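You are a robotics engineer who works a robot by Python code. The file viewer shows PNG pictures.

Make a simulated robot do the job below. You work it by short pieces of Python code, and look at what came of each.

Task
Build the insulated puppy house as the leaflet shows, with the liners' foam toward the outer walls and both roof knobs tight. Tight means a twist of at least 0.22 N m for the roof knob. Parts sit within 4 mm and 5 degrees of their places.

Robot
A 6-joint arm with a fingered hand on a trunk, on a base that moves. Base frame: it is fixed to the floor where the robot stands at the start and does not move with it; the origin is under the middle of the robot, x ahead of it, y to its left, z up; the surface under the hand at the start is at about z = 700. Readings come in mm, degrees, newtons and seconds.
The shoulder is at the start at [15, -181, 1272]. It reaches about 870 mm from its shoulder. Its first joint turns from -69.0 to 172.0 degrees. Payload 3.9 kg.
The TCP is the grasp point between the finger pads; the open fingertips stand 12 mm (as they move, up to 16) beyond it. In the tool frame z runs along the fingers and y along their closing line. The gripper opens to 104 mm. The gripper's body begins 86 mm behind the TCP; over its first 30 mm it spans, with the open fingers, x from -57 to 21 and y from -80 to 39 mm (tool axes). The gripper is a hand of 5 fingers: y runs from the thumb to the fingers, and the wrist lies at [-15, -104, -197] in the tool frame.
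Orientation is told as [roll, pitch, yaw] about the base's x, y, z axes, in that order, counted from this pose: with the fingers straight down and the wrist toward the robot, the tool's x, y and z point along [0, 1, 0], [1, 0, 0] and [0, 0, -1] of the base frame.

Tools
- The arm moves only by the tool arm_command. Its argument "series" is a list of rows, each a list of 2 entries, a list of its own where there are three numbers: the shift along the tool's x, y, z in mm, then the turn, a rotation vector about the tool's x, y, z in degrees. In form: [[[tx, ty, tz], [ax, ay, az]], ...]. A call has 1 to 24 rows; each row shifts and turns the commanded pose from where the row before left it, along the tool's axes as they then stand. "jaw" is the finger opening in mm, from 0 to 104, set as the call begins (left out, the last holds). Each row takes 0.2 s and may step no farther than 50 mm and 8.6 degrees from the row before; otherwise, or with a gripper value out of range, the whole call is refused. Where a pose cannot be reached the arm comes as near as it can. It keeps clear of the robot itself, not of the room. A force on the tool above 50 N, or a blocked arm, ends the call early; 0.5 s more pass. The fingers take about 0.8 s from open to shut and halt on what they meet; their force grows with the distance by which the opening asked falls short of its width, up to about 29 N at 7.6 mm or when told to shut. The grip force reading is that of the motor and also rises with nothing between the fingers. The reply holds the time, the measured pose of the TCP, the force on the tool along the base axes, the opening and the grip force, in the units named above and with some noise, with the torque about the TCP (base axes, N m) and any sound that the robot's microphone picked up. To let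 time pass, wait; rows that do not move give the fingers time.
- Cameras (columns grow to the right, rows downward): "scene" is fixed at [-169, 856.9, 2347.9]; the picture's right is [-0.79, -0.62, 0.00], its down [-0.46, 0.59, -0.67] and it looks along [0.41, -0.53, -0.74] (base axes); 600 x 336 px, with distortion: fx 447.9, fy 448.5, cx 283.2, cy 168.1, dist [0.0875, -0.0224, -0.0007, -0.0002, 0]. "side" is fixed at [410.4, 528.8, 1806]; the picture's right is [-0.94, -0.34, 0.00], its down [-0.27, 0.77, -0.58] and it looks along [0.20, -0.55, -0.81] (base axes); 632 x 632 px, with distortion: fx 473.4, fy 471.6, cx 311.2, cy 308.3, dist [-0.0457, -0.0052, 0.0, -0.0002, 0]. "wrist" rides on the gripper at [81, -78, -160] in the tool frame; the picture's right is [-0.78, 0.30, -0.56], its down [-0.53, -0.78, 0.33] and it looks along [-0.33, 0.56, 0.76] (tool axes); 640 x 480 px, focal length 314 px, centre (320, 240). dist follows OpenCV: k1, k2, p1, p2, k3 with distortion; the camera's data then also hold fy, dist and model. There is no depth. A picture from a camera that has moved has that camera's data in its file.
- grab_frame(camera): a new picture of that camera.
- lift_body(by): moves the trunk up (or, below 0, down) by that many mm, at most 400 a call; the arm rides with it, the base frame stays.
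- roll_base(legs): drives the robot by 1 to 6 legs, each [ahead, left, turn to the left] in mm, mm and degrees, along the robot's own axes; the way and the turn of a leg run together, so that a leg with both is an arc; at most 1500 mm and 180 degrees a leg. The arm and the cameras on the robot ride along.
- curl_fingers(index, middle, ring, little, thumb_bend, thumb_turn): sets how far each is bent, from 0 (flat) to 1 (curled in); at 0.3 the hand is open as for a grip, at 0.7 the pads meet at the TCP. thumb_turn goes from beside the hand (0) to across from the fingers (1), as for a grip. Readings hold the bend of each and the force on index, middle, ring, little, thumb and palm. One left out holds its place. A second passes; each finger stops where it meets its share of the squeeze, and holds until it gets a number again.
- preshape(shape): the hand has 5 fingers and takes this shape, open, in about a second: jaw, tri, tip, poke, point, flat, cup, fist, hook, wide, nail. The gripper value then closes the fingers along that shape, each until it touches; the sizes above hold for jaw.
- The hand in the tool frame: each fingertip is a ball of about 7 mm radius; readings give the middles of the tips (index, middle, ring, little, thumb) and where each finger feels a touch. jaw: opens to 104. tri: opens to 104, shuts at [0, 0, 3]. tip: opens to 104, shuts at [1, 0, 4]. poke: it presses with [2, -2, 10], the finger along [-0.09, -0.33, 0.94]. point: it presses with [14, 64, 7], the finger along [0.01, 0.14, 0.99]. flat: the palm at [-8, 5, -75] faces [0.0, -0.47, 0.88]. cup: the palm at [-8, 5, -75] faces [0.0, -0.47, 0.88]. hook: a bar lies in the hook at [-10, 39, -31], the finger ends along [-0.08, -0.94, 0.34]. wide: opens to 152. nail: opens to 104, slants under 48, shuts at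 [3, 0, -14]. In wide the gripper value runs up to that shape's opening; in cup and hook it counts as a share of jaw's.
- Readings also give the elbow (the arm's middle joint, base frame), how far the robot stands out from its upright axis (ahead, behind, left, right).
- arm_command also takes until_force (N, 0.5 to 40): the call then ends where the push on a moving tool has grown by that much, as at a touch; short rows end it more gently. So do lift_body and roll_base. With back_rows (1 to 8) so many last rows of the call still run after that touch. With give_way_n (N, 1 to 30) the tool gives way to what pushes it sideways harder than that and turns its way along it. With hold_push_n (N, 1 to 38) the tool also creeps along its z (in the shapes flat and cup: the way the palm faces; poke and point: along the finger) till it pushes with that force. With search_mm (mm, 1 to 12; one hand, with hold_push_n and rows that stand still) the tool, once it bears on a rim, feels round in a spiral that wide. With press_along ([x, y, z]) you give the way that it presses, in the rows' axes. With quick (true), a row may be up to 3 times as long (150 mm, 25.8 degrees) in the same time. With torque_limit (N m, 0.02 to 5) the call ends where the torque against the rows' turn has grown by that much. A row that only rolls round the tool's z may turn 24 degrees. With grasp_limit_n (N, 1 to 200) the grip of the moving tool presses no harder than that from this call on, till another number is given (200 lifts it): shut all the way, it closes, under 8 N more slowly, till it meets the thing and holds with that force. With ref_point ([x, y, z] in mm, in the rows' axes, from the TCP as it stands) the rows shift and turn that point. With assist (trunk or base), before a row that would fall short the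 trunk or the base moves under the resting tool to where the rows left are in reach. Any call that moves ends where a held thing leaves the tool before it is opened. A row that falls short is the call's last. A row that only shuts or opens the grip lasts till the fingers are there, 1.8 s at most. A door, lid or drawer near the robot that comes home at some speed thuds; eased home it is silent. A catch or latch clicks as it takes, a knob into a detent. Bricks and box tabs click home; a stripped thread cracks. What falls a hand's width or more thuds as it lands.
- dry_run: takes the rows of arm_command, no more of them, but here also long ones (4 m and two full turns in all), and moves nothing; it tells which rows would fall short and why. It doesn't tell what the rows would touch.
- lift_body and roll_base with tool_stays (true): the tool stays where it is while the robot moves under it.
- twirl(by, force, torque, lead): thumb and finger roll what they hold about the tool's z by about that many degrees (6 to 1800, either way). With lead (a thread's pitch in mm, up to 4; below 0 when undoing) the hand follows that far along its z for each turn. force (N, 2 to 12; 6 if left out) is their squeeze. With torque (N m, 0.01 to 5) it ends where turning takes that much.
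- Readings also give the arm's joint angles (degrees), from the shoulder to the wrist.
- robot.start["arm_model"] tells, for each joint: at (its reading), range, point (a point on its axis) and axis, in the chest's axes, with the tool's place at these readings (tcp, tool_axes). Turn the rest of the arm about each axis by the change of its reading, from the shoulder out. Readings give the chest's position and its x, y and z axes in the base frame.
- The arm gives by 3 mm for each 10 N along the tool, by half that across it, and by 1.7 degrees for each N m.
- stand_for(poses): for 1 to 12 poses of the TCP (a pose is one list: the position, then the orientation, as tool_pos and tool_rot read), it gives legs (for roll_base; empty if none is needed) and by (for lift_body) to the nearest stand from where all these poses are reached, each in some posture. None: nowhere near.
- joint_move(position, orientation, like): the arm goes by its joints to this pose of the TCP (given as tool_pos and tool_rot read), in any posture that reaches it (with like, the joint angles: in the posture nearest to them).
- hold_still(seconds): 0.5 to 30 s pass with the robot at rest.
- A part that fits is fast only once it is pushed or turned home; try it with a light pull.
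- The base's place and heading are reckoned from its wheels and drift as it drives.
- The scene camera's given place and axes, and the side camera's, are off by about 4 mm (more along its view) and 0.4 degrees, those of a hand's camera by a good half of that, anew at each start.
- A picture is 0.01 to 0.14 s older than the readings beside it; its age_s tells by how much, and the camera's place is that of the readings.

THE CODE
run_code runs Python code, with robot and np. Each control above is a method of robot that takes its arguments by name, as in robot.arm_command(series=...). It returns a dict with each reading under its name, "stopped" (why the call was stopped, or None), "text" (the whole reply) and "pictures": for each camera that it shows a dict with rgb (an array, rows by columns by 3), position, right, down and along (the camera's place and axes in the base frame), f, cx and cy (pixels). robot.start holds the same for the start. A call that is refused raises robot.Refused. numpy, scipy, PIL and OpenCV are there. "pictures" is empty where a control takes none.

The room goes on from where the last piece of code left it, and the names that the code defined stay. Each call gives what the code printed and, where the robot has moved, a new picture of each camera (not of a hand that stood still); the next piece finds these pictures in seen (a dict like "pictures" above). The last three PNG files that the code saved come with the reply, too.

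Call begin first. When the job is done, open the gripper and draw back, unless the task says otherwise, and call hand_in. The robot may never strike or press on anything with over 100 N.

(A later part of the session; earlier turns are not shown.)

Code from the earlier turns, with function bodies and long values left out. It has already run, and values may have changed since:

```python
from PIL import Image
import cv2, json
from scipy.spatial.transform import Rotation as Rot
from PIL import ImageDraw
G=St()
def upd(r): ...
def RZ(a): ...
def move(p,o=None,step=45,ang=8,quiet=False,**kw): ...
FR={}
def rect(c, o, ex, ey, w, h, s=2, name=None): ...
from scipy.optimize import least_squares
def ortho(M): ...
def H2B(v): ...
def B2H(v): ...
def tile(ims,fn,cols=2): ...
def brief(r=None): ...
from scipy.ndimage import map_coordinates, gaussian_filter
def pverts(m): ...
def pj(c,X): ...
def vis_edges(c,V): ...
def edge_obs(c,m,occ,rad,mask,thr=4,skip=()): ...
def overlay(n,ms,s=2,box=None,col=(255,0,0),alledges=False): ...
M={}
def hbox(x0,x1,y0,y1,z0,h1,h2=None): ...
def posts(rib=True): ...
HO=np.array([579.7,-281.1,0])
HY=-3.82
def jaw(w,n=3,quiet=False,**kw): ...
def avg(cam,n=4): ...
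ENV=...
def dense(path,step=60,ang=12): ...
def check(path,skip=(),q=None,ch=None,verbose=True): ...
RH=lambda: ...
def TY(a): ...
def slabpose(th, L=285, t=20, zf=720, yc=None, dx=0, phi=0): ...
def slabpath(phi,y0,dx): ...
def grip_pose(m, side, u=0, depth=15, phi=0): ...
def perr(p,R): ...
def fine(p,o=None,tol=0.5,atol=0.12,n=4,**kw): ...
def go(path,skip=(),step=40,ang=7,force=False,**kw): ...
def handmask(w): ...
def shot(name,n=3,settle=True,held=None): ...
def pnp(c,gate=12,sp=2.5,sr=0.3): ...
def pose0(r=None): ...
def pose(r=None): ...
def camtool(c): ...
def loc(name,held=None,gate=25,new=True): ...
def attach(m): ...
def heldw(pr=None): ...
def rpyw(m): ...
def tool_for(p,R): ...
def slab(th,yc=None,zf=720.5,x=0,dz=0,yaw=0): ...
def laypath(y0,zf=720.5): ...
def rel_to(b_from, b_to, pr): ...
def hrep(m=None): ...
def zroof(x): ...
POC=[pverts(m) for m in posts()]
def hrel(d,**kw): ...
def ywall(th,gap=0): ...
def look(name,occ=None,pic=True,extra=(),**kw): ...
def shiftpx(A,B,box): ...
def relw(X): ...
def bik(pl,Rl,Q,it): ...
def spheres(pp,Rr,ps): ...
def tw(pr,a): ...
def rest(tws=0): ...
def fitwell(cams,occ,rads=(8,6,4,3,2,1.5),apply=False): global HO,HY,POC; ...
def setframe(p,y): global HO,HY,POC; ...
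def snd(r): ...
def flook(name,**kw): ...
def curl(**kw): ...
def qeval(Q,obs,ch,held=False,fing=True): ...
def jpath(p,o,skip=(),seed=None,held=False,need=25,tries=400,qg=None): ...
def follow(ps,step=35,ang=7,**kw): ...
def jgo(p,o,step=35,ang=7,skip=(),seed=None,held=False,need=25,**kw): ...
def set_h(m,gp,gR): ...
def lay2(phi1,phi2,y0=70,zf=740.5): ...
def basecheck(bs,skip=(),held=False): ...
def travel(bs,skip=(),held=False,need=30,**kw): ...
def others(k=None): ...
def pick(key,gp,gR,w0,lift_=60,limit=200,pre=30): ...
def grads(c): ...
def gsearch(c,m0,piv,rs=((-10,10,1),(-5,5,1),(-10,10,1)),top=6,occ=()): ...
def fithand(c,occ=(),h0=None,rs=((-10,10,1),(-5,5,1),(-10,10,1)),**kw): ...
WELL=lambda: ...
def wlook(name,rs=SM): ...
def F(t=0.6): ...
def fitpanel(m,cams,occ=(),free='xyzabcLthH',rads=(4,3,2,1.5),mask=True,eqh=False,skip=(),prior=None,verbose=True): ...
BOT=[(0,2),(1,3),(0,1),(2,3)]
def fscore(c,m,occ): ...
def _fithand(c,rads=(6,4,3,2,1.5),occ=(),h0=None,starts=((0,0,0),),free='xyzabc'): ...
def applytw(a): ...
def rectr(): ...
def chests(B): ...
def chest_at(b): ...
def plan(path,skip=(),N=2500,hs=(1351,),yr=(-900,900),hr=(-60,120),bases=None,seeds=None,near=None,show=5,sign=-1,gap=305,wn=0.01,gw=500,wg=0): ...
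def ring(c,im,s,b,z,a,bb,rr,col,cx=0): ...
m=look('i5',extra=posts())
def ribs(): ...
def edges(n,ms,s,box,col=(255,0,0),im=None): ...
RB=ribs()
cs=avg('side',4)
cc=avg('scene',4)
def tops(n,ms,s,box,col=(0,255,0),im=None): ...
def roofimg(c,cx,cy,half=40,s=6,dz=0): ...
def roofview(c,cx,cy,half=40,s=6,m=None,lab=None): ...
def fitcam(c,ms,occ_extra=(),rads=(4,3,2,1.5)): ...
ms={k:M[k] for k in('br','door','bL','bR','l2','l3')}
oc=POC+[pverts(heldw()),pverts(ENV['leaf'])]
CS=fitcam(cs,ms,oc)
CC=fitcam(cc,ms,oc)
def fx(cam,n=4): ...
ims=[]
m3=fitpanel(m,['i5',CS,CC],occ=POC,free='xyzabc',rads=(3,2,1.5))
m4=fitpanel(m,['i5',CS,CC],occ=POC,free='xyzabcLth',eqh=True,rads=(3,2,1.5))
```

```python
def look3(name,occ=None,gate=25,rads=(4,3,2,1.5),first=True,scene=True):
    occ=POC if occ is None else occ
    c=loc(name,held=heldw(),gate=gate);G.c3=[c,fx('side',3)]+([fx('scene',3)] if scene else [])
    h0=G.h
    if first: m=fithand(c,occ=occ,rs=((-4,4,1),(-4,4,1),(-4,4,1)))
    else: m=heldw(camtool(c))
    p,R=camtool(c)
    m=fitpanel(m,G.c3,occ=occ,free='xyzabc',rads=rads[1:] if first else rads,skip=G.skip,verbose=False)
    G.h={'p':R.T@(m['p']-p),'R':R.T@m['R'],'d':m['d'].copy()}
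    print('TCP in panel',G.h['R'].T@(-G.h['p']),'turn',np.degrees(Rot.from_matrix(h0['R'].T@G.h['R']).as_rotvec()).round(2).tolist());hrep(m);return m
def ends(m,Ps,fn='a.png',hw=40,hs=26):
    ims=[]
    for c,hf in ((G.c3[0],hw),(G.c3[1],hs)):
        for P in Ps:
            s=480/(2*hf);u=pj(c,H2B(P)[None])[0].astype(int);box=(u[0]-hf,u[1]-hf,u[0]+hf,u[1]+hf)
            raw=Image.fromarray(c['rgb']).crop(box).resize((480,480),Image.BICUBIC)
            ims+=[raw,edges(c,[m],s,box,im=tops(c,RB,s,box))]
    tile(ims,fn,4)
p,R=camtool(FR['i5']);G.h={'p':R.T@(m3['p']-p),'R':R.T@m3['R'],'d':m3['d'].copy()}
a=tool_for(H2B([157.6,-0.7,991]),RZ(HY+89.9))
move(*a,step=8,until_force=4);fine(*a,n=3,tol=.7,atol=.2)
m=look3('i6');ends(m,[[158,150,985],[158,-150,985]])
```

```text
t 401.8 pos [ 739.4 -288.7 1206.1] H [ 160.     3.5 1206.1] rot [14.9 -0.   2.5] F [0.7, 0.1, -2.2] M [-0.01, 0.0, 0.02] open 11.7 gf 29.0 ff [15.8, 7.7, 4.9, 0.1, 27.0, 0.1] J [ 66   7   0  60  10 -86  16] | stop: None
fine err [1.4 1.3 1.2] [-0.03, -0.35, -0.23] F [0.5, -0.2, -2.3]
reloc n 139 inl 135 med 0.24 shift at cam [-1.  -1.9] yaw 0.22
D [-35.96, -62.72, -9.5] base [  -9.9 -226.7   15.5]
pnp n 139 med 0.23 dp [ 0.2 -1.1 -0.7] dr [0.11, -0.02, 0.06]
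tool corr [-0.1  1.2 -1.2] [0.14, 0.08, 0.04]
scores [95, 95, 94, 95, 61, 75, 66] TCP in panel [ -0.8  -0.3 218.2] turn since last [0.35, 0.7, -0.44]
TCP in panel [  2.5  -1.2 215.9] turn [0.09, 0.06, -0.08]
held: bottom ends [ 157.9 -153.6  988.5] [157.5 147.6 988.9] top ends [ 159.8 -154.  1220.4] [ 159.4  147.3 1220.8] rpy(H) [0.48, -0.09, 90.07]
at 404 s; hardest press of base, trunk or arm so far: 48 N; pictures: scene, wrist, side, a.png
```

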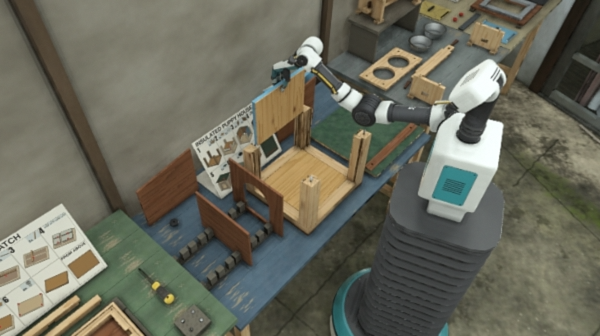

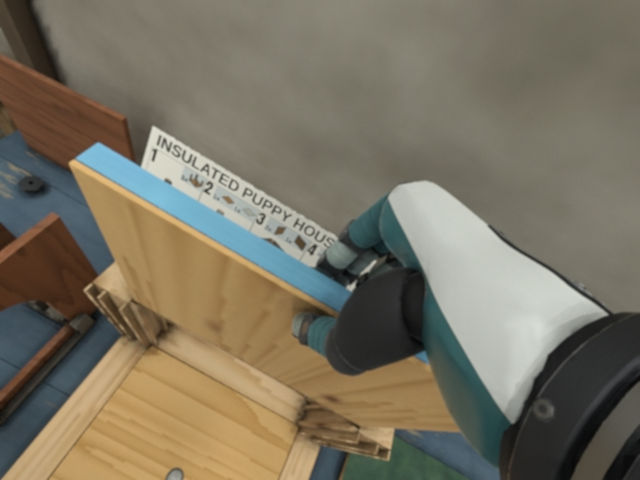

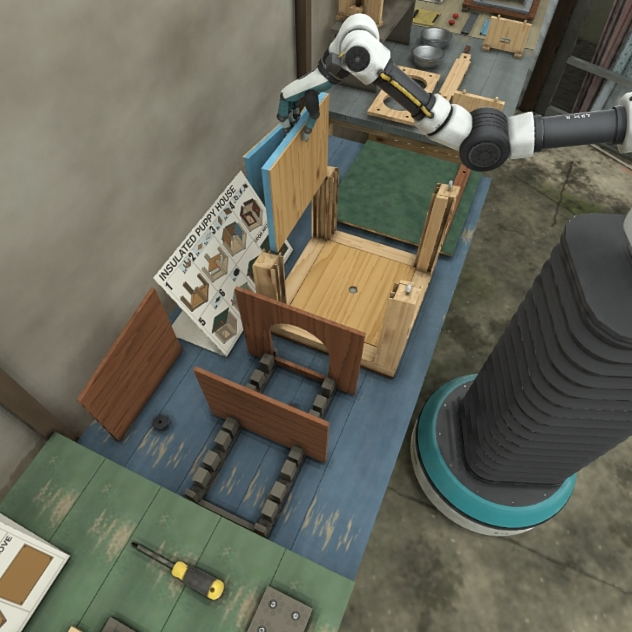

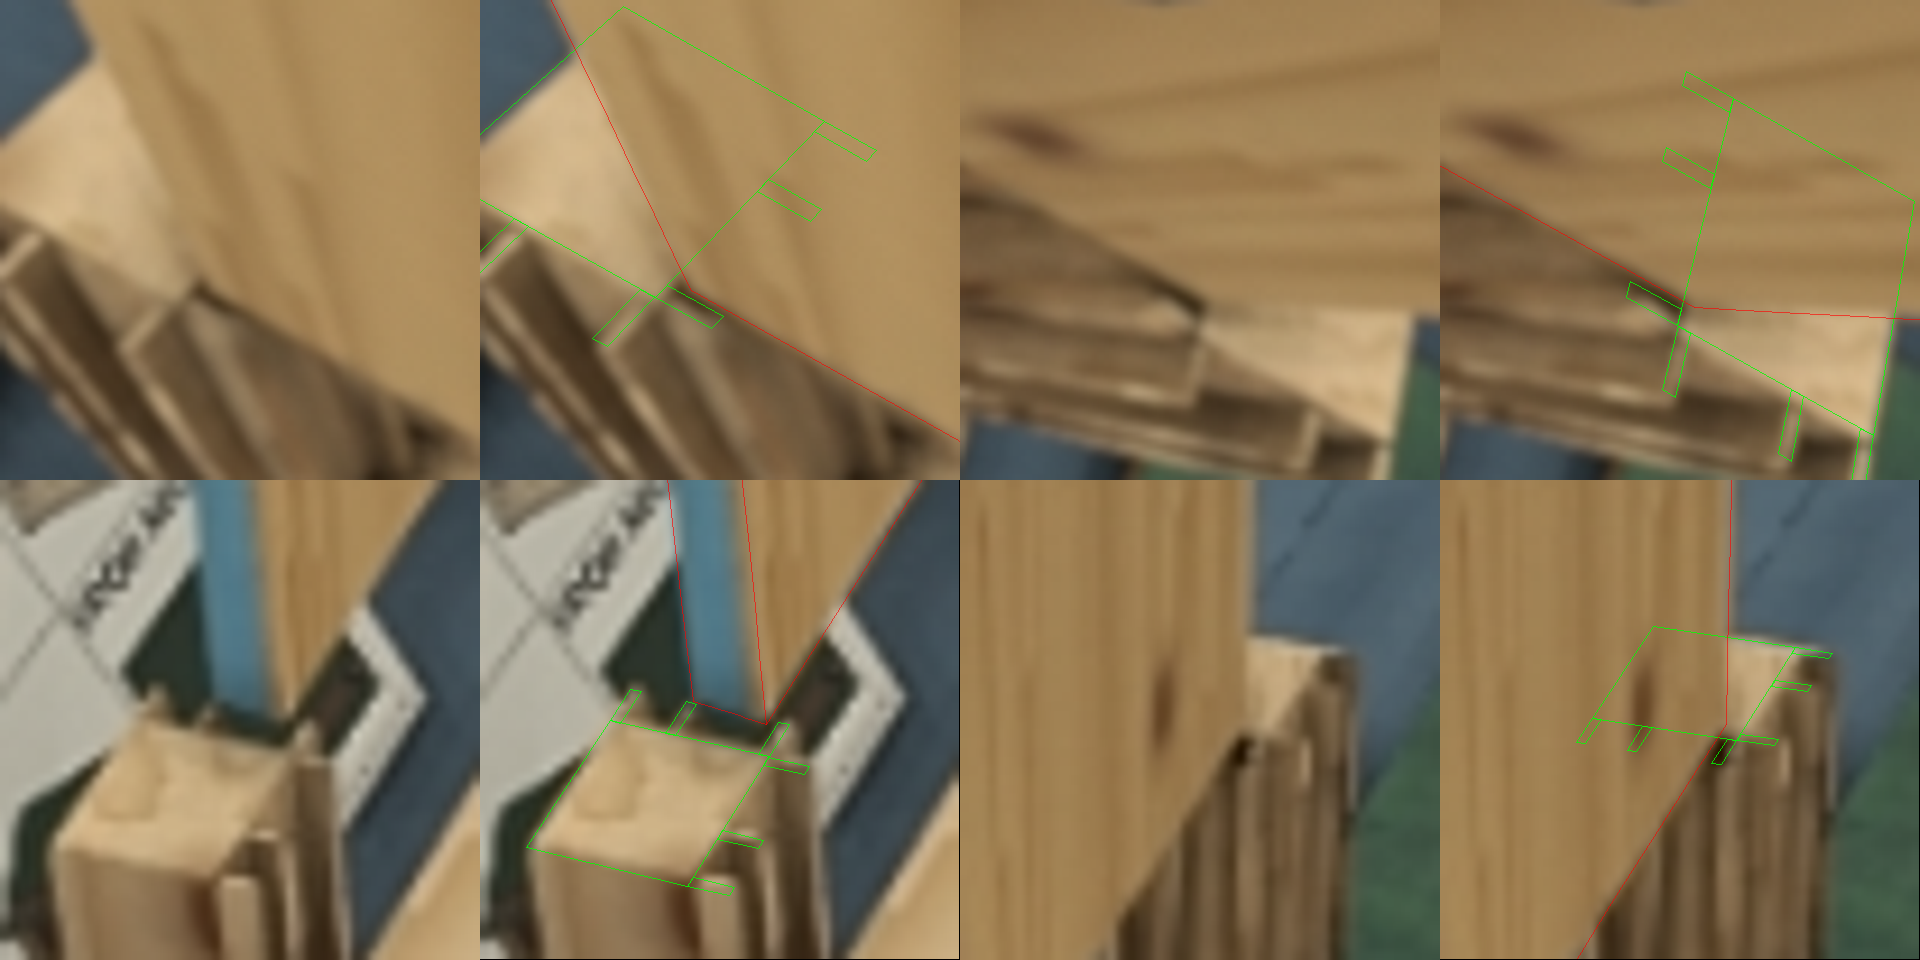

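```python
def descend(n,dz,lim=3.5,mlim=0.12,tgt=None):
    # n steps of dz; tgt=(p,R) reference pose whose x,y,R are kept
    for i in range(n):
        p,R=pose()
        if tgt is None: q,Rq=p+[0,0,-dz],R
        else: q,Rq=np.r_[tgt[0][:2],p[2]-dz],tgt[1]
        r=move(q,Rq,step=max(3,dz/3),until_force=lim,quiet=True)
        V=[B2H(v) for v in pverts(heldw())]
        print('z %.1f'%pose()[0][2],'bot',np.mean(V[:2],0),np.mean(V[2:4],0),'F',r['wrist_force'],'M',r['moment'],r['stopped'] or '')
        if r['stopped'] or np.linalg.norm(r['moment'])>mlim: return False
    return True
a=tool_for(H2B([157.6,-0.5,988]),RZ(HY+89.95))
move(*a,step=8,until_force=4);hrep()
descend(4,5)
m=look3('i7');ends(m,[[158,150,985],[158,-150,985]])
```

```text
t 405.2 pos [ 739.8 -289.  1201.7] H [ 160.5    3.2 1201.7] rot [15.1 -0.3  2.5] F [-0.5, -0.2, -2.1] M [0.0, -0.04, 0.03] open 11.7 gf 29.1 ff [15.7, 7.7, 4.9, 0.0, 27.1, 0.0] J [ 65   7   0  61  10 -87  16] | stop: None
held: bottom ends [ 159.6 -149.8  985.7] [159.2 151.5 985.9] top ends [ 159.4 -149.9 1217.6] [ 159.1  151.3 1217.8] rpy(H) [-0.03, -0.04, 90.07]
z 1199.0 bot [ 159.4 -150.3  983. ] [159.  151.  983.2] F [0.0, 0.7, -1.4] M [-0.01, -0.03, 0.02] 
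z 1192.1 bot [ 159.2 -150.8  976.1] [158.8 150.4 976.3] F [0.1, -1.2, -0.8] M [-0.01, -0.01, -0.04] 
z 1188.0 bot [ 159.5 -149.1  972. ] [159.2 152.2 972.2] F [0.0, -0.1, -2.0] M [0.01, -0.04, -0.03] 
z 1182.3 bot [ 158.4 -149.4  966.3] [158.  151.8 966.5] F [0.3, -0.1, -1.7] M [0.0, -0.04, -0.03] 
reloc n 154 inl 147 med 0.25 shift at cam [-2.7  2.6] yaw -0.22
D [-37.91, -57.44, -9.72] base [ -12.4 -221.5   15.3]
pnp n 153 med 0.25 dp [ 0.8  0.3 -0. ] dr [-0.02, 0.07, -0.0]
tool corr [ 0.2 -0.2  0.6] [-0.07, -0.01, 0.05]
scores [95, 95, 95, 95, 95, 69, 70] TCP in panel [  1.   -0.7 216.8] turn since last [0.01, 0.42, -0.16]
TCP in panel [  2.7  -1.2 215.9] turn [-0.08, 0.08, -0.02]
held: bottom ends [ 156.1 -150.   968.9] [156.9 151.3 967.7] top ends [ 155.2 -149.  1200.8] [ 156.   152.2 1199.6] rpy(H) [-0.22, 0.23, 89.85]
at 409 s; hardest press of base, trunk or arm so far: 48 N; pictures: scene, wrist, side, a.png
```

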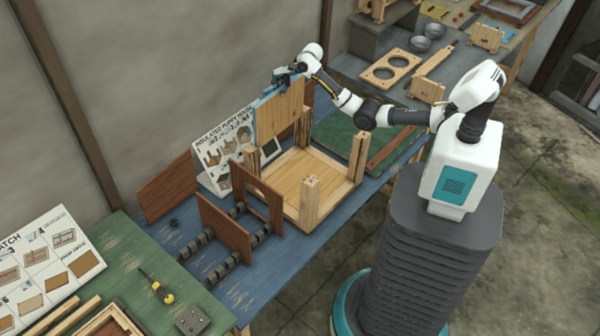

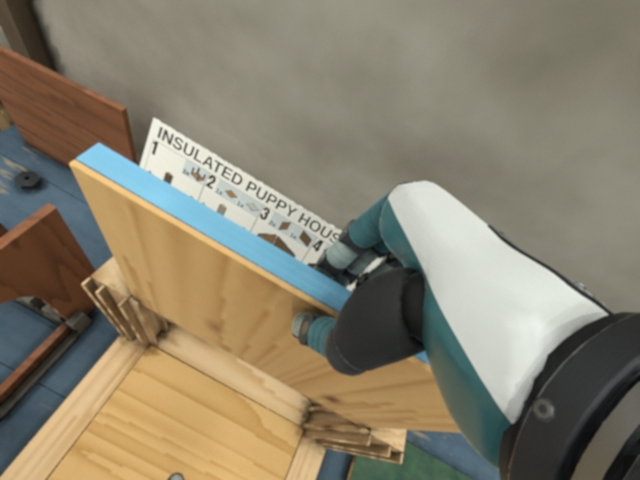

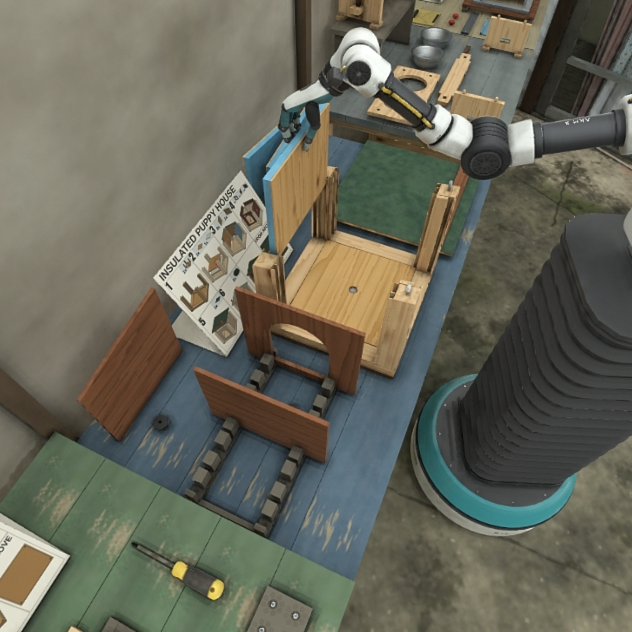

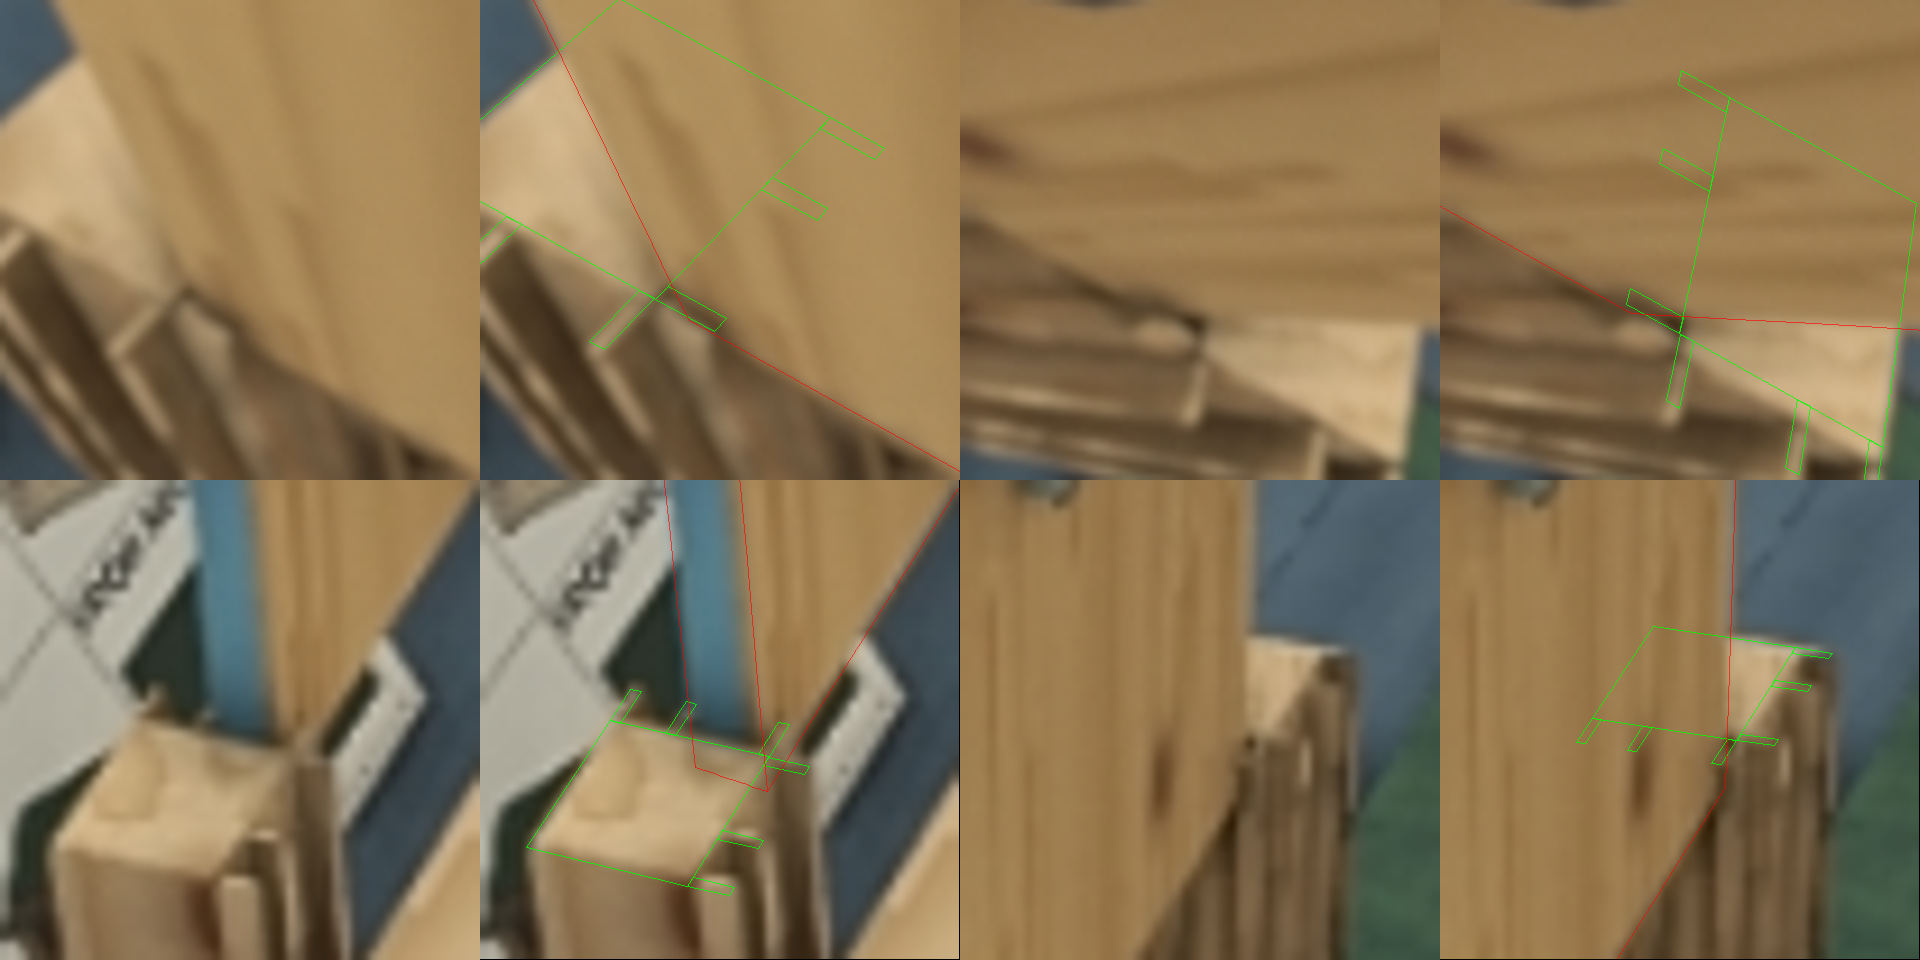

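```python
a=tool_for(H2B([157.0,-0.3,968]),RZ(HY+89.9))
ok=descend(8,25,lim=5,mlim=0.25,tgt=a)
if ok:
    ok=descend(6,6,lim=4,mlim=0.3,tgt=a)
brief()
m=look3('i8',first=False);overlay('i8',[m],1.6).save('a.png')
```

```text
z 1160.2 bot [ 156.6 -153.1  944.9] [157.4 148.1 943.7] F [-0.7, 0.4, -1.7] M [0.0, 0.0, 0.0] 
z 1134.0 bot [ 158.  -150.8  918.4] [158.8 150.5 917.7] F [-0.4, -0.1, -2.4] M [-0.02, 0.01, 0.0] 
z 1108.6 bot [ 157.  -149.8  891.8] [157.8 151.5 893.5] F [-0.7, -0.1, -1.9] M [0.03, 0.01, 0.0] 
z 1084.5 bot [ 154.7 -149.6  868.5] [155.5 151.6 868.6] F [0.3, 0.4, -0.8] M [-0.03, -0.02, -0.01] 
z 1059.6 bot [ 156.6 -152.3  843.6] [156.8 148.9 843.7] F [-0.4, 0.4, -1.6] M [0.01, -0.02, -0.02] 
z 1034.6 bot [ 156.5 -149.9  818.6] [157.3 151.3 818.7] F [-0.3, 0.5, -1.5] M [-0.02, -0.01, -0.04] 
z 1011.2 bot [ 156.4 -152.5  796.1] [156.7 148.7 794.4] F [0.0, 1.9, -0.2] M [0.02, -0.04, 0.03] 
   >> stopped in row 4: the force on the tool changed by as much as was asked; the commanded pose now lies on the row's line, as far along as the tool got
z 986.9 bot [ 156.1 -153.1  771.4] [156.3 148.2 770.5] F [-1.7, 1.0, -1.8] M [0.06, 0.02, -0.03] stopped in row 4: the force on the tool changed by as much as was asked; the commanded pose now lies on the row's line, as far along as the tool got
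t 421.9 pos [ 737.3 -291.2  986.9] H [158.1   0.9 986.9] rot [15.  -0.   2.4] F [-1.7, 1.0, -1.8] M [0.06, 0.02, -0.03] open 11.8 gf 29.3 ff [15.7, 6.7, 4.3, 0.1, 27.9, 0.0] J [ 51   7   0  47  12 -59  12] | stop: stopped in row 4: the force on the tool changed by as much as was asked; the commanded pose now lies on the row's line, as far along as the tool got
reloc n 246 inl 224 med 0.57 shift at cam [ 0.6 -1.4] yaw 0.18
D [-37.94, -61.0, -9.54] base [ -11.9 -225.    15.5]
pnp n 248 med 0.39 dp [2.1 1.4 1.1] dr [-0.19, 0.34, -0.07]
tool corr [1.1 1.8 0.7] [-0.16, 0.25, -0.11]
TCP in panel [  2.7  -1.4 217. ] turn [0.28, -0.94, -0.13]
held: bottom ends [ 155.5 -147.8  767.9] [156.4 153.4 773. ] top ends [ 158.1 -151.7  999.7] [ 159.   149.5 1004.8] rpy(H) [0.66, -0.96, 89.83]
at 422 s; hardest press of base, trunk or arm so far: 48 N; pictures: scene, wrist, side, a.png
```

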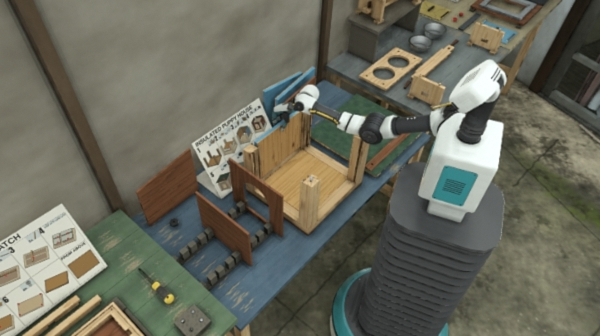

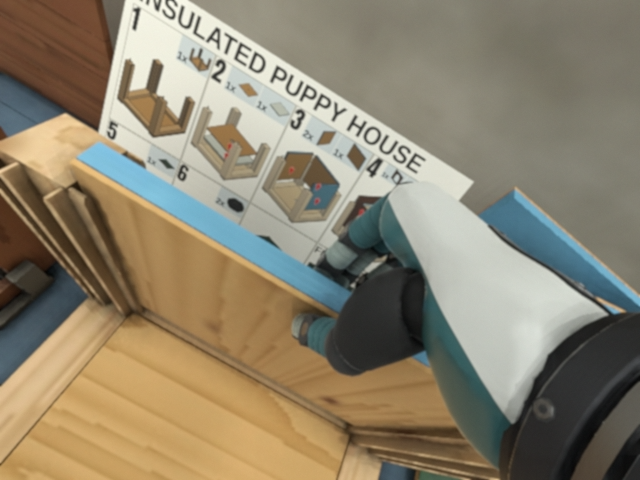

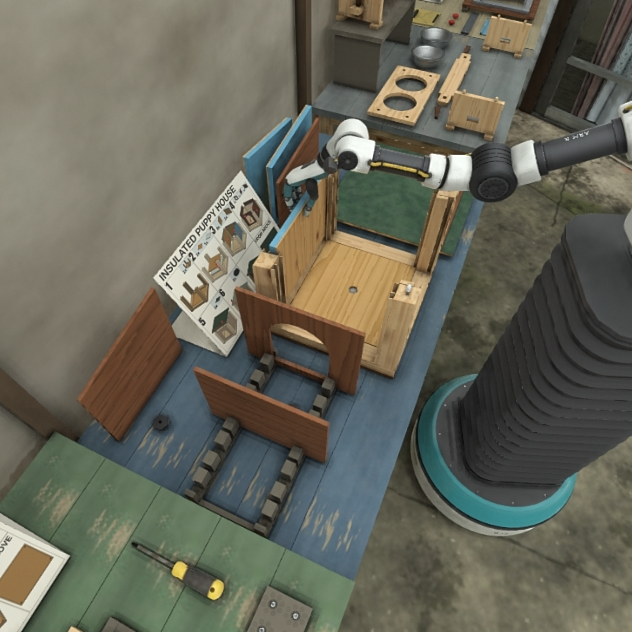

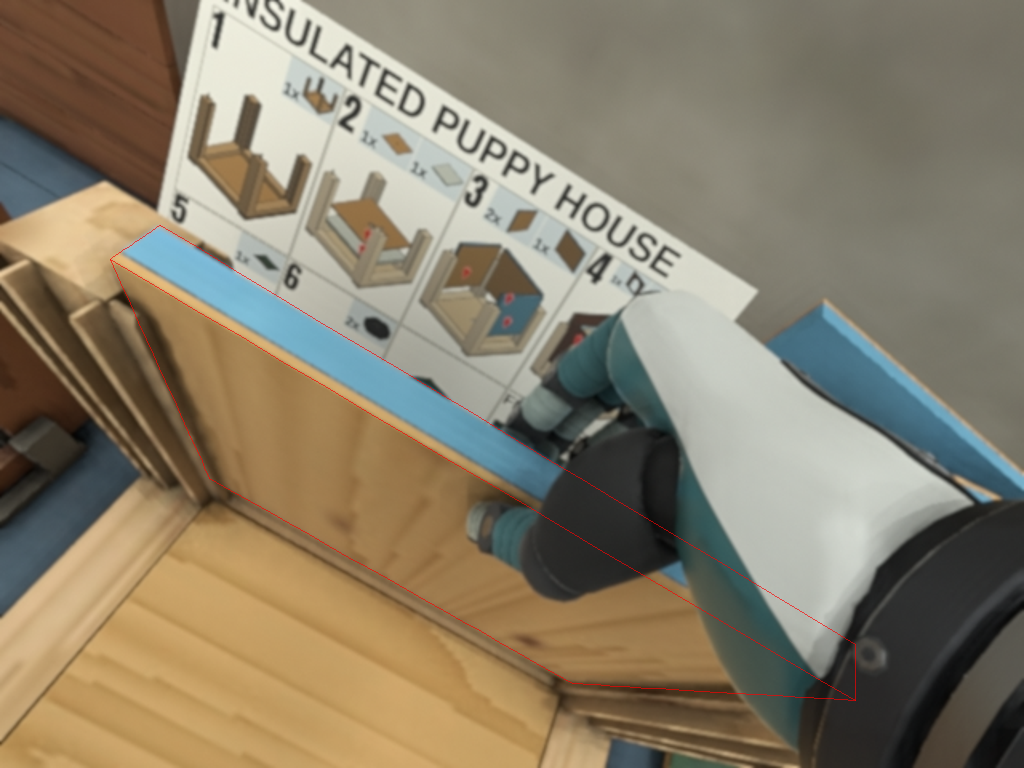

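```python
p,R=pose()
r=move(p+RH()@[-0.5,0.7,-32],R,step=4,until_force=6);hrep()
upd(robot.hold_still(seconds=0.6));print(G.r['mean force']);brief()
```

```text
t 424.8 pos [ 739.4 -290.1  963.5] H [160.1   2.1 963.5] rot [15.3 -0.   2.4] F [-1.3, 1.5, -1.9] M [0.03, 0.03, 0.0] open 11.5 gf 29.2 ff [16.0, 7.2, 4.3, 0.0, 27.9, 0.0] J [ 51   7   0  42  13 -54  11] | stop: stopped in row 9: the force on the tool changed by as much as was asked; the commanded pose now lies on the row's line, as far along as the tool got
   >> stopped in row 9: the force on the tool changed by as much as was asked; the commanded pose now lies on the row's line, as far along as the tool got
held: bottom ends [ 156.3 -147.1  743.7] [157.6 154.1 749.4] top ends [ 158.1 -151.5  975.5] [159.5 149.7 981.2] rpy(H) [0.47, -1.09, 89.74]
[-2.01, 1.44, -1.04]
t 425.4 pos [ 739.4 -290.   963.5] H [160.1   2.2 963.5] rot [15.3 -0.   2.4] F [-2.4, 1.7, -2.3] M [0.03, -0.01, -0.02] open 11.5 gf 29.2 ff [16.0, 7.1, 4.3, 0.1, 27.9, 0.0] J [ 51   7   0  42  13 -54  11] | stop: None
at 425 s; hardest press of base, trunk or arm so far: 48 N; pictures: scene, wrist, side
```

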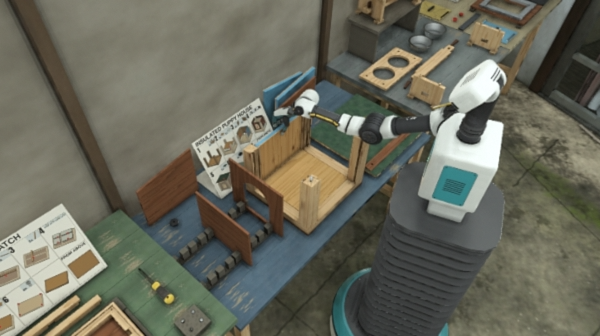

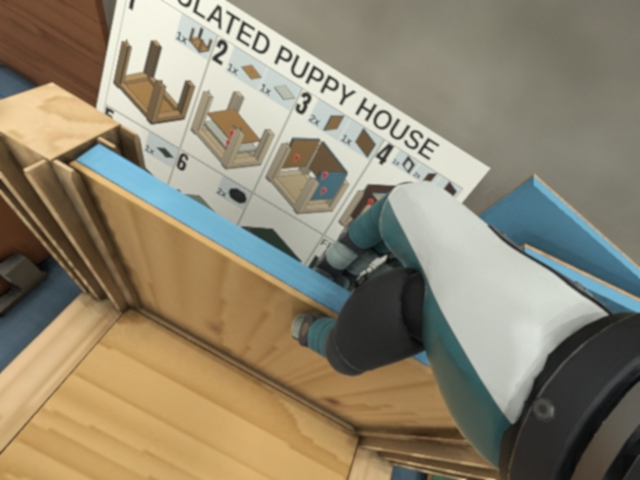

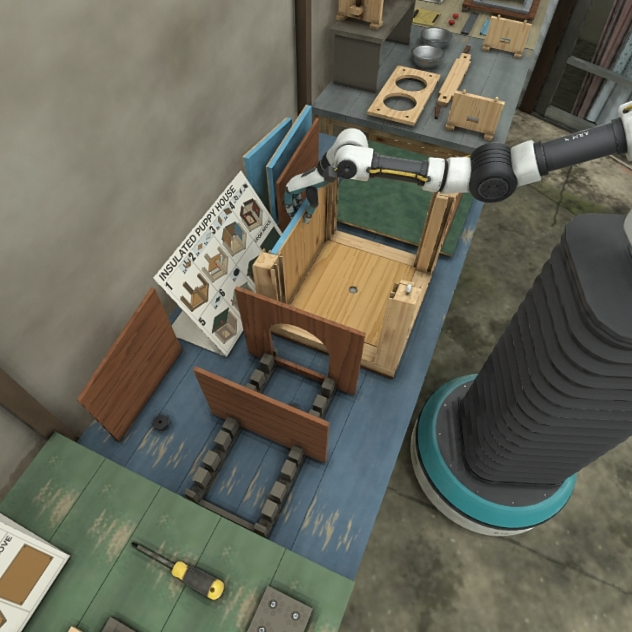

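```python
p,R=pose()
r=move(p+RH()@[-1.5,1.5,-1],R,step=4,until_force=6)
mh=heldw()
jaw(42,5)
go([(pose()[0]+[0,0,60],R)],step=15,until_force=5)
go([(pose()[0]+[-60,0,90],R)],step=25)
c=loc('i9');G.c3=[c,fx('side',3),fx('scene',3)]
m0={'p':H2B([157.5,0,746.5]),'R':RZ(HY+90),'d':mh['d']}
m=fitpanel(m0,G.c3,occ=POC,free='xyzab',rads=(3,2,1.5),skip=BOT);hrep(m)
M['linF']=m
overlay('i9',[m],1.6).save('a.png')
tile([roofview('i9',160,165,35,6),roofview(G.c3[1],160,165,35,6),roofview(G.c3[1],160,-165,35,6),roofview(G.c3[1],-160,165,35,6),roofview(G.c3[1],-160,-165,35,6)],'b.png',3)
```

```text
t 425.9 pos [ 739.2 -289.9  963.5] H [159.9   2.3 963.5] rot [15.2 -0.2  2.4] F [0.2, 0.2, 1.3] M [-0.03, -0.02, -0.03] open 10.9 gf 29.0 ff [17.3, 7.8, 3.4, 0.0, 27.4, 0.0] J [ 51   7   0  43  13 -54  11] | stop: None
t 427.9 pos [ 737.  -288.   963.8] H [157.6   4.  963.8] rot [15.3 -0.1  2.5] F [-0.2, 0.5, -0.6] M [0.02, 0.02, 0.0] open 42.8 gf 0.1 ff [0.0, 0.0, 0.1, 0.0, 0.0, 0.0] J [ 51   6   0  43  12 -55  11] | stop: None
    [ 737.  -288.  1023.8] q [ 51.   6.   0.  55.  11. -66.  14.] ok True marg 29 det 1.08 clr 71 ('post0', 2)
t 431.4 pos [ 739.  -287.5 1023.6] H [ 159.5    4.7 1023.6] rot [15.2 -0.   2.6] F [1.0, -0.4, 0.1] M [0.02, 0.01, 0.0] open 42.8 gf 0.1 ff [0.0, 0.0, 0.0, 0.1, 0.0, 0.0] J [ 51   7   0  53  12 -65  13] | stop: None
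    [ 679.  -287.5 1113.6] q [ 46.   6.   0.  83.   9. -88.  19.] ok True marg 27 det 1.33 clr 59 ('post0', 2)
t 432.8 pos [ 676.7 -287.5 1110.5] H [  97.4    0.6 1110.5] rot [15.3 -0.1  2.4] F [-0.4, 0.1, 0.1] M [-0.03, 0.0, -0.01] open 42.8 gf 0.0 ff [0.0, 0.1, 0.0, 0.0, 0.0, 0.1] J [ 45   7   0  83  10 -88  19] | stop: None
reloc n 255 inl 239 med 0.28 shift at cam [0.7 1.6] yaw -0.14
D [-36.76, -57.91, -9.67] base [ -11.2 -221.9   15.3]
pnp n 254 med 0.29 dp [ 0.3  0.2 -0.5] dr [-0.01, -0.01, 0.0]
tool corr [-0.3 -0.   0.3] [-0.18, 0.12, 0.11]
fit n 246 med 0.11 p [ 730.3 -291.1  747.5] rpy [1.64, -0.34, 86.2] d [301.3  20.5 231.9 231.9] sd {'x': 16.7, 'y': 3.8, 'z': 1.2, 'a': 3.0, 'b': 0.5}
held: bottom ends [ 151.  -150.1  746.6] [151.1 151.1 748.4] top ends [ 157.7 -151.5  978.4] [157.7 149.7 980.2] rpy(H) [1.64, -0.34, 90.0]
at 433 s; hardest press of base, trunk or arm so far: 48 N; pictures: scene, wrist, side, a.png, b.png
```

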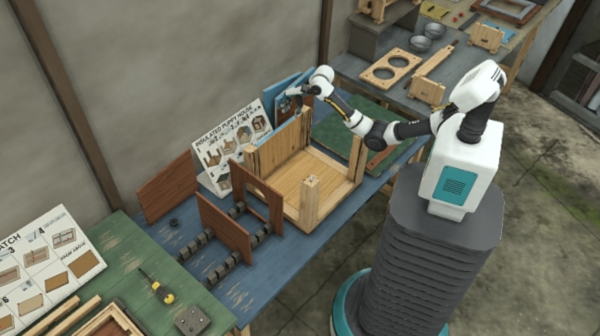

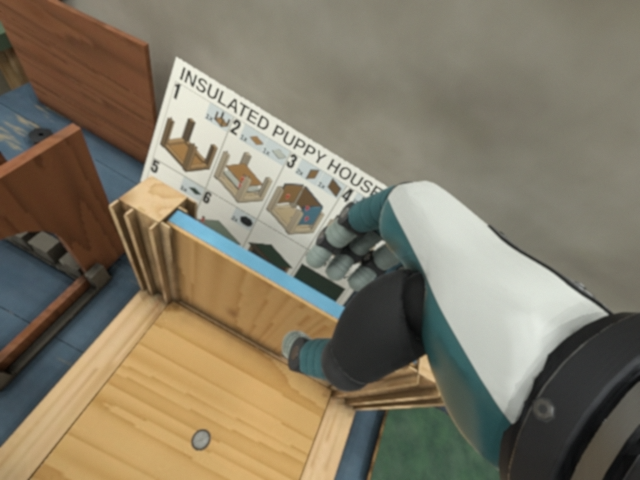

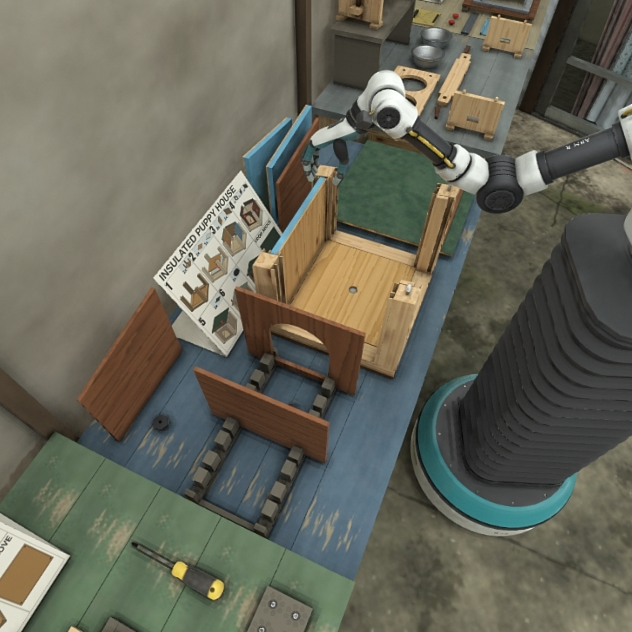

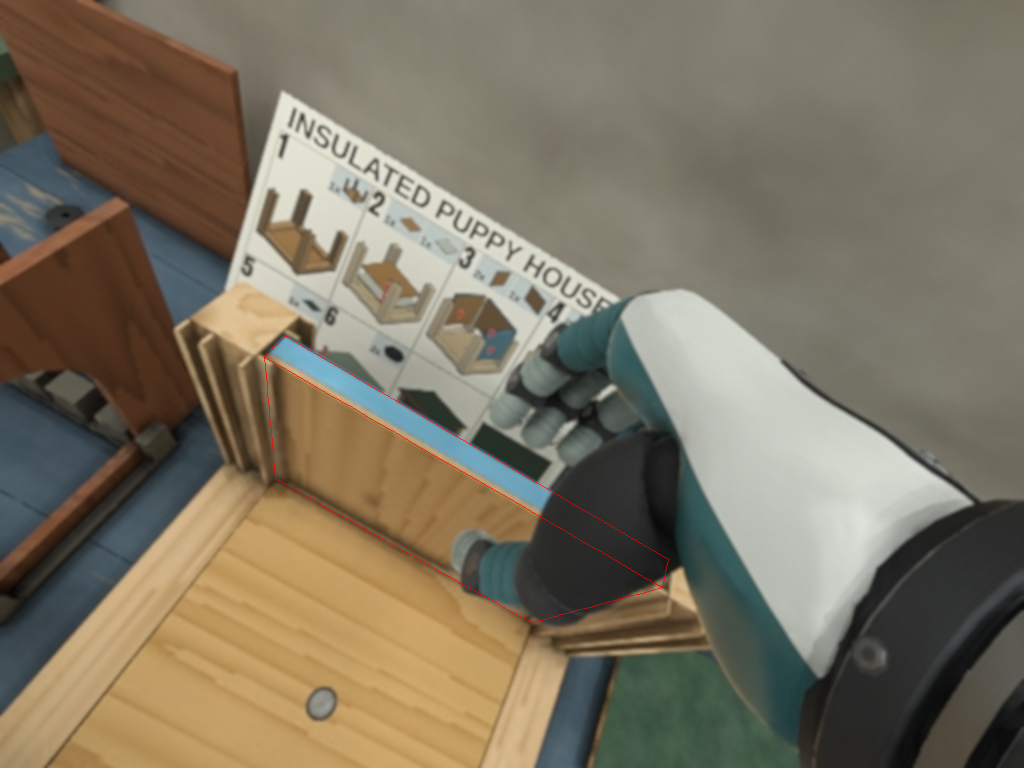

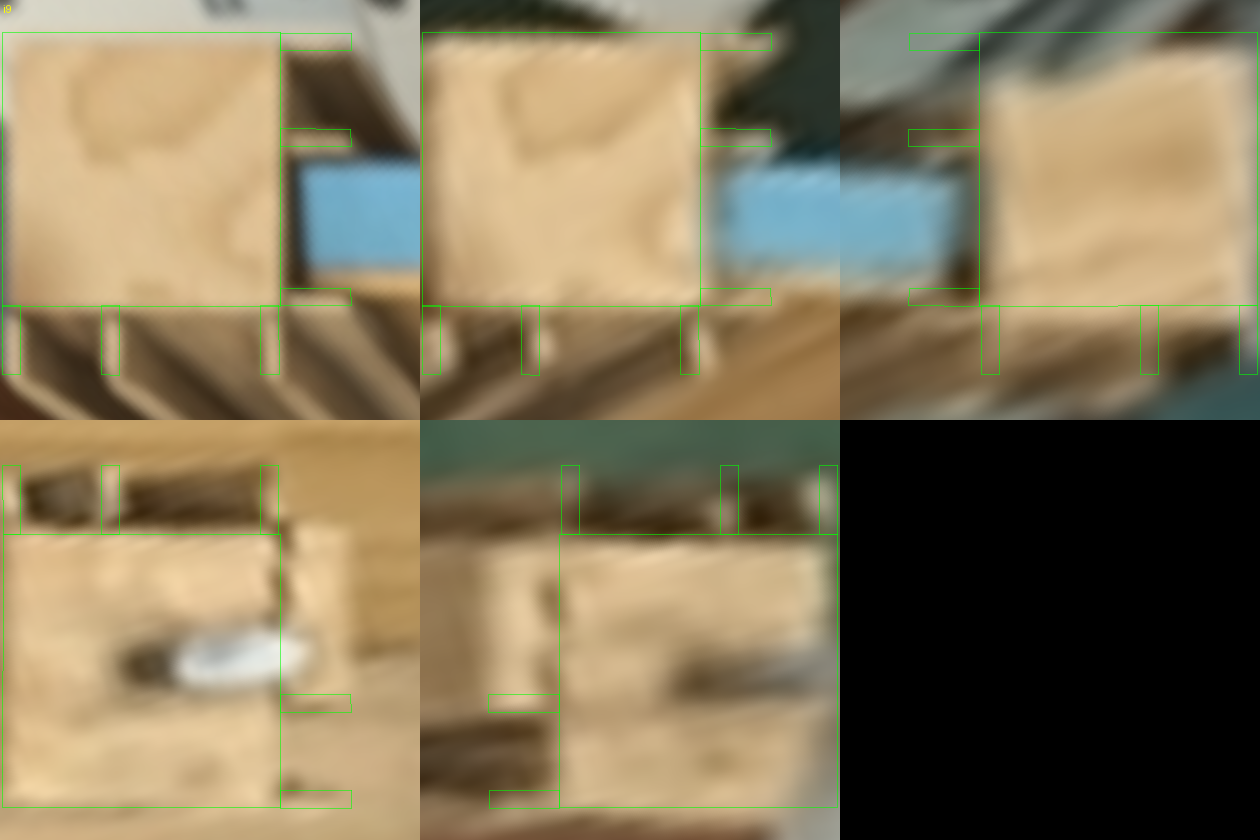

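```python
setframe(H2B([-1.0,0,0]),-4.08);print(HO,HY)
RB=ribs();POC=[pverts(p) for p in posts()]
M['linF']={'p':H2B([158.7,0,746.5]),'R':RZ(HY+90),'d':np.array([300,20,232,232.])}
tile([roofview('i9',160,165,35,6),roofview(G.c3[1],160,165,35,6),roofview(G.c3[1],160,-165,35,6),roofview(G.c3[1],-160,165,35,6),roofview(G.c3[1],-160,-165,35,6),roofview('i6',160,-165,35,6)],'b.png',3)
X=np.array(G.MX);d=X[:,0]-(1050+0.075*X[:,1]);k=(d>-25)&(np.abs(X[:,1])<1500)
print(np.c_[X[k],d[k]][:40])
c=G.c3[1]
im=Image.fromarray((255*(c['rgb']/255.)**.7).astype(np.uint8)).resize((1264,1264),Image.BICUBIC);dr=ImageDraw.Draw(im)
ys=np.linspace(-1500,900,40)
for dx,z,col in((0,700,(255,0,0)),(0,0,(0,255,0)),(100,0,(255,255,0))):
    dr.line([tuple(x) for x in (pj(c,np.c_[1050+dx+.075*ys,ys,np.full(40,z)])+.5)*2],fill=col)
im.crop((0,100,800,1150)).save('a.png')
```

```text
[ 578.5 -281.5    0. ] -4.08
[[1088.9  378.6  803.9   10.5]
 [1088.9  378.6  803.9   10.5]
 [1088.9  378.6  803.9   10.5]
 [1088.9  378.6  803.9   10.5]
 [1088.9  378.6  803.9   10.5]
 [1088.9  378.6  803.9   10.5]
 [1088.9  378.6  803.9   10.5]
 [1088.9  378.6  803.9   10.5]
 [1088.9  378.6  803.9   10.5]]
at 433 s; hardest press of base, trunk or arm so far: 48 N; pictures: b.png, a.png
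```

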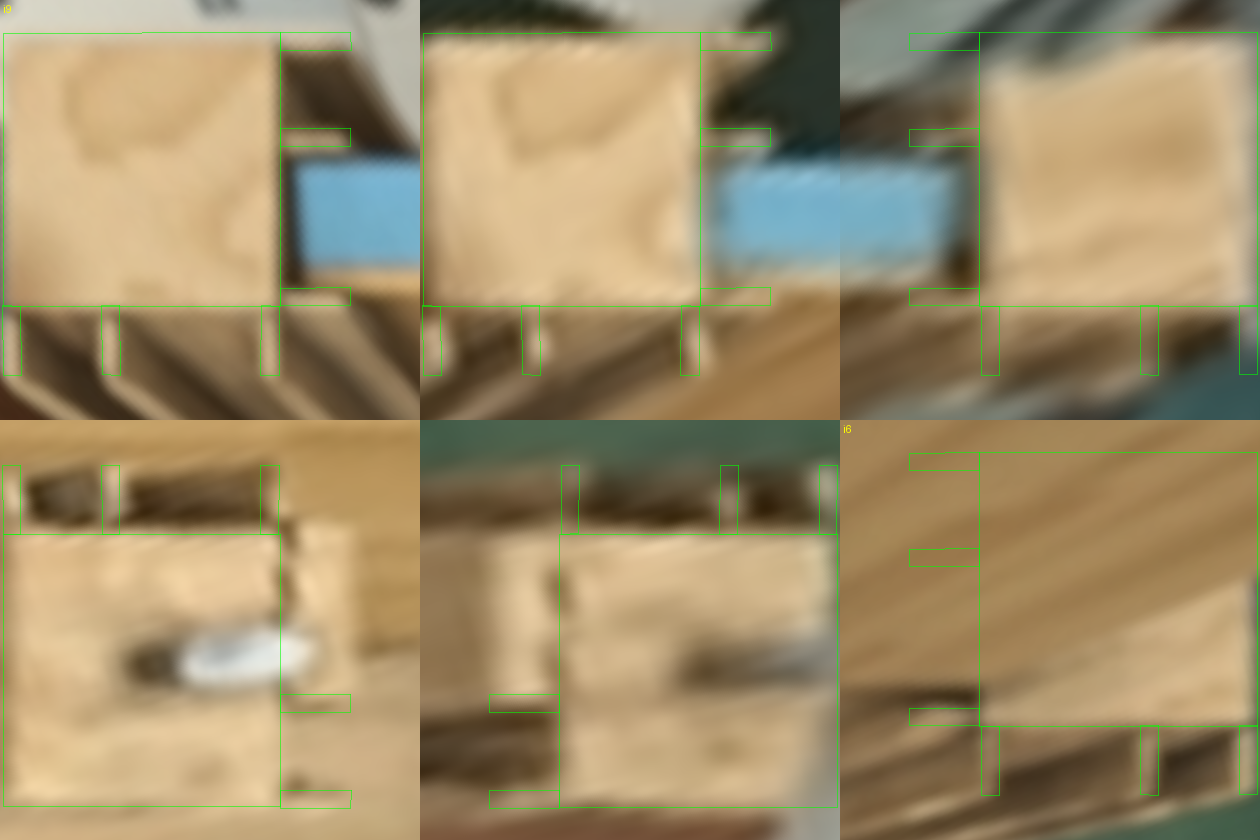

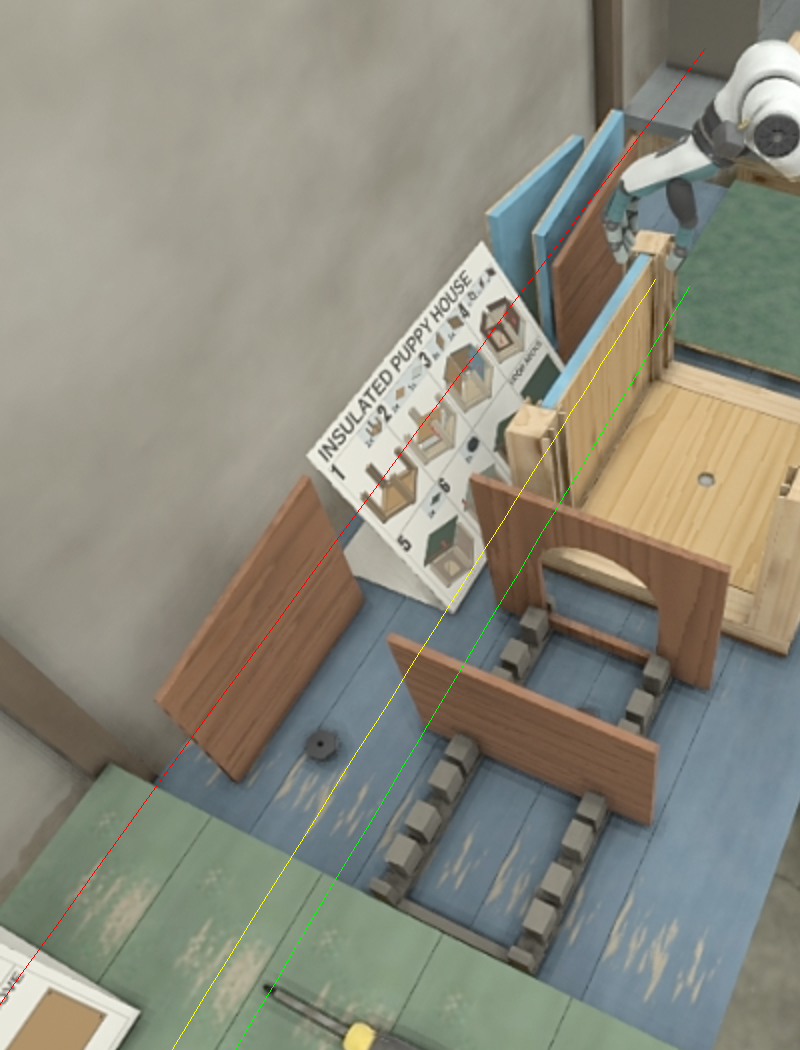

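```python
def wallimg(c,dx,y0=-900,y1=300,z0=750,z1=1300,s=0.25):
    ey=np.array([.075,1,0]);ey/=np.linalg.norm(ey)
    o=np.array([1050+dx+.075*y1,y1,z1])
    return rect(c,o,-ey,[0,0,-1],y1-y0,z1-z0,s)
cams={'side':G.c3[1],'scene':G.c3[2],'i9':FR['i9'],'i5':FR['i5'],'i3':FR['i3'],'w3':FR['w3'],'w4':FR['w4'],'w2':FR['w2'],'v5':FR['v5']}
tile([Image.fromarray(wallimg(c,80,s=.4)) for c in cams.values()],'a.png',3)
def hp(im):
    g=np.log(im.astype(float).mean(2)+1);sat=im.max(2).astype(float)-im.min(2)
    mk=(im.mean(2)>85)&(im.mean(2)<190)&(sat<28);mk=cv2.erode(mk.astype(np.uint8),np.ones((7,7),np.uint8)).astype(float)
    f=lambda s:gaussian_filter(g*mk,s)/(gaussian_filter(mk,s)+1e-6)
    return f(1.2)-f(8),mk
for a_,b_ in(('side','i3'),('side','i5'),('side','w3'),('side','i9'),('i3','i5'),('side','scene')):
    out=[]
    for dx in range(0,260,10):
        A,ma=hp(wallimg(cams[a_],dx));B,mb=hp(wallimg(cams[b_],dx));k=(ma*mb)>0
        out.append(np.corrcoef(A[k],B[k])[0,1] if k.sum()>200 else 0)
    print(a_,b_,'best dx',10*int(np.argmax(out)),np.round(max(out),2))
```

```text
side i3 best dx 50 0.92
side i5 best dx 50 0.65
side w3 best dx 50 0.78
side i9 best dx 50 0.84
i3 i5 best dx 50 0.61
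side scene best dx 50 0.93
at 433 s; hardest press of base, trunk or arm so far: 48 N; pictures: a.png
```

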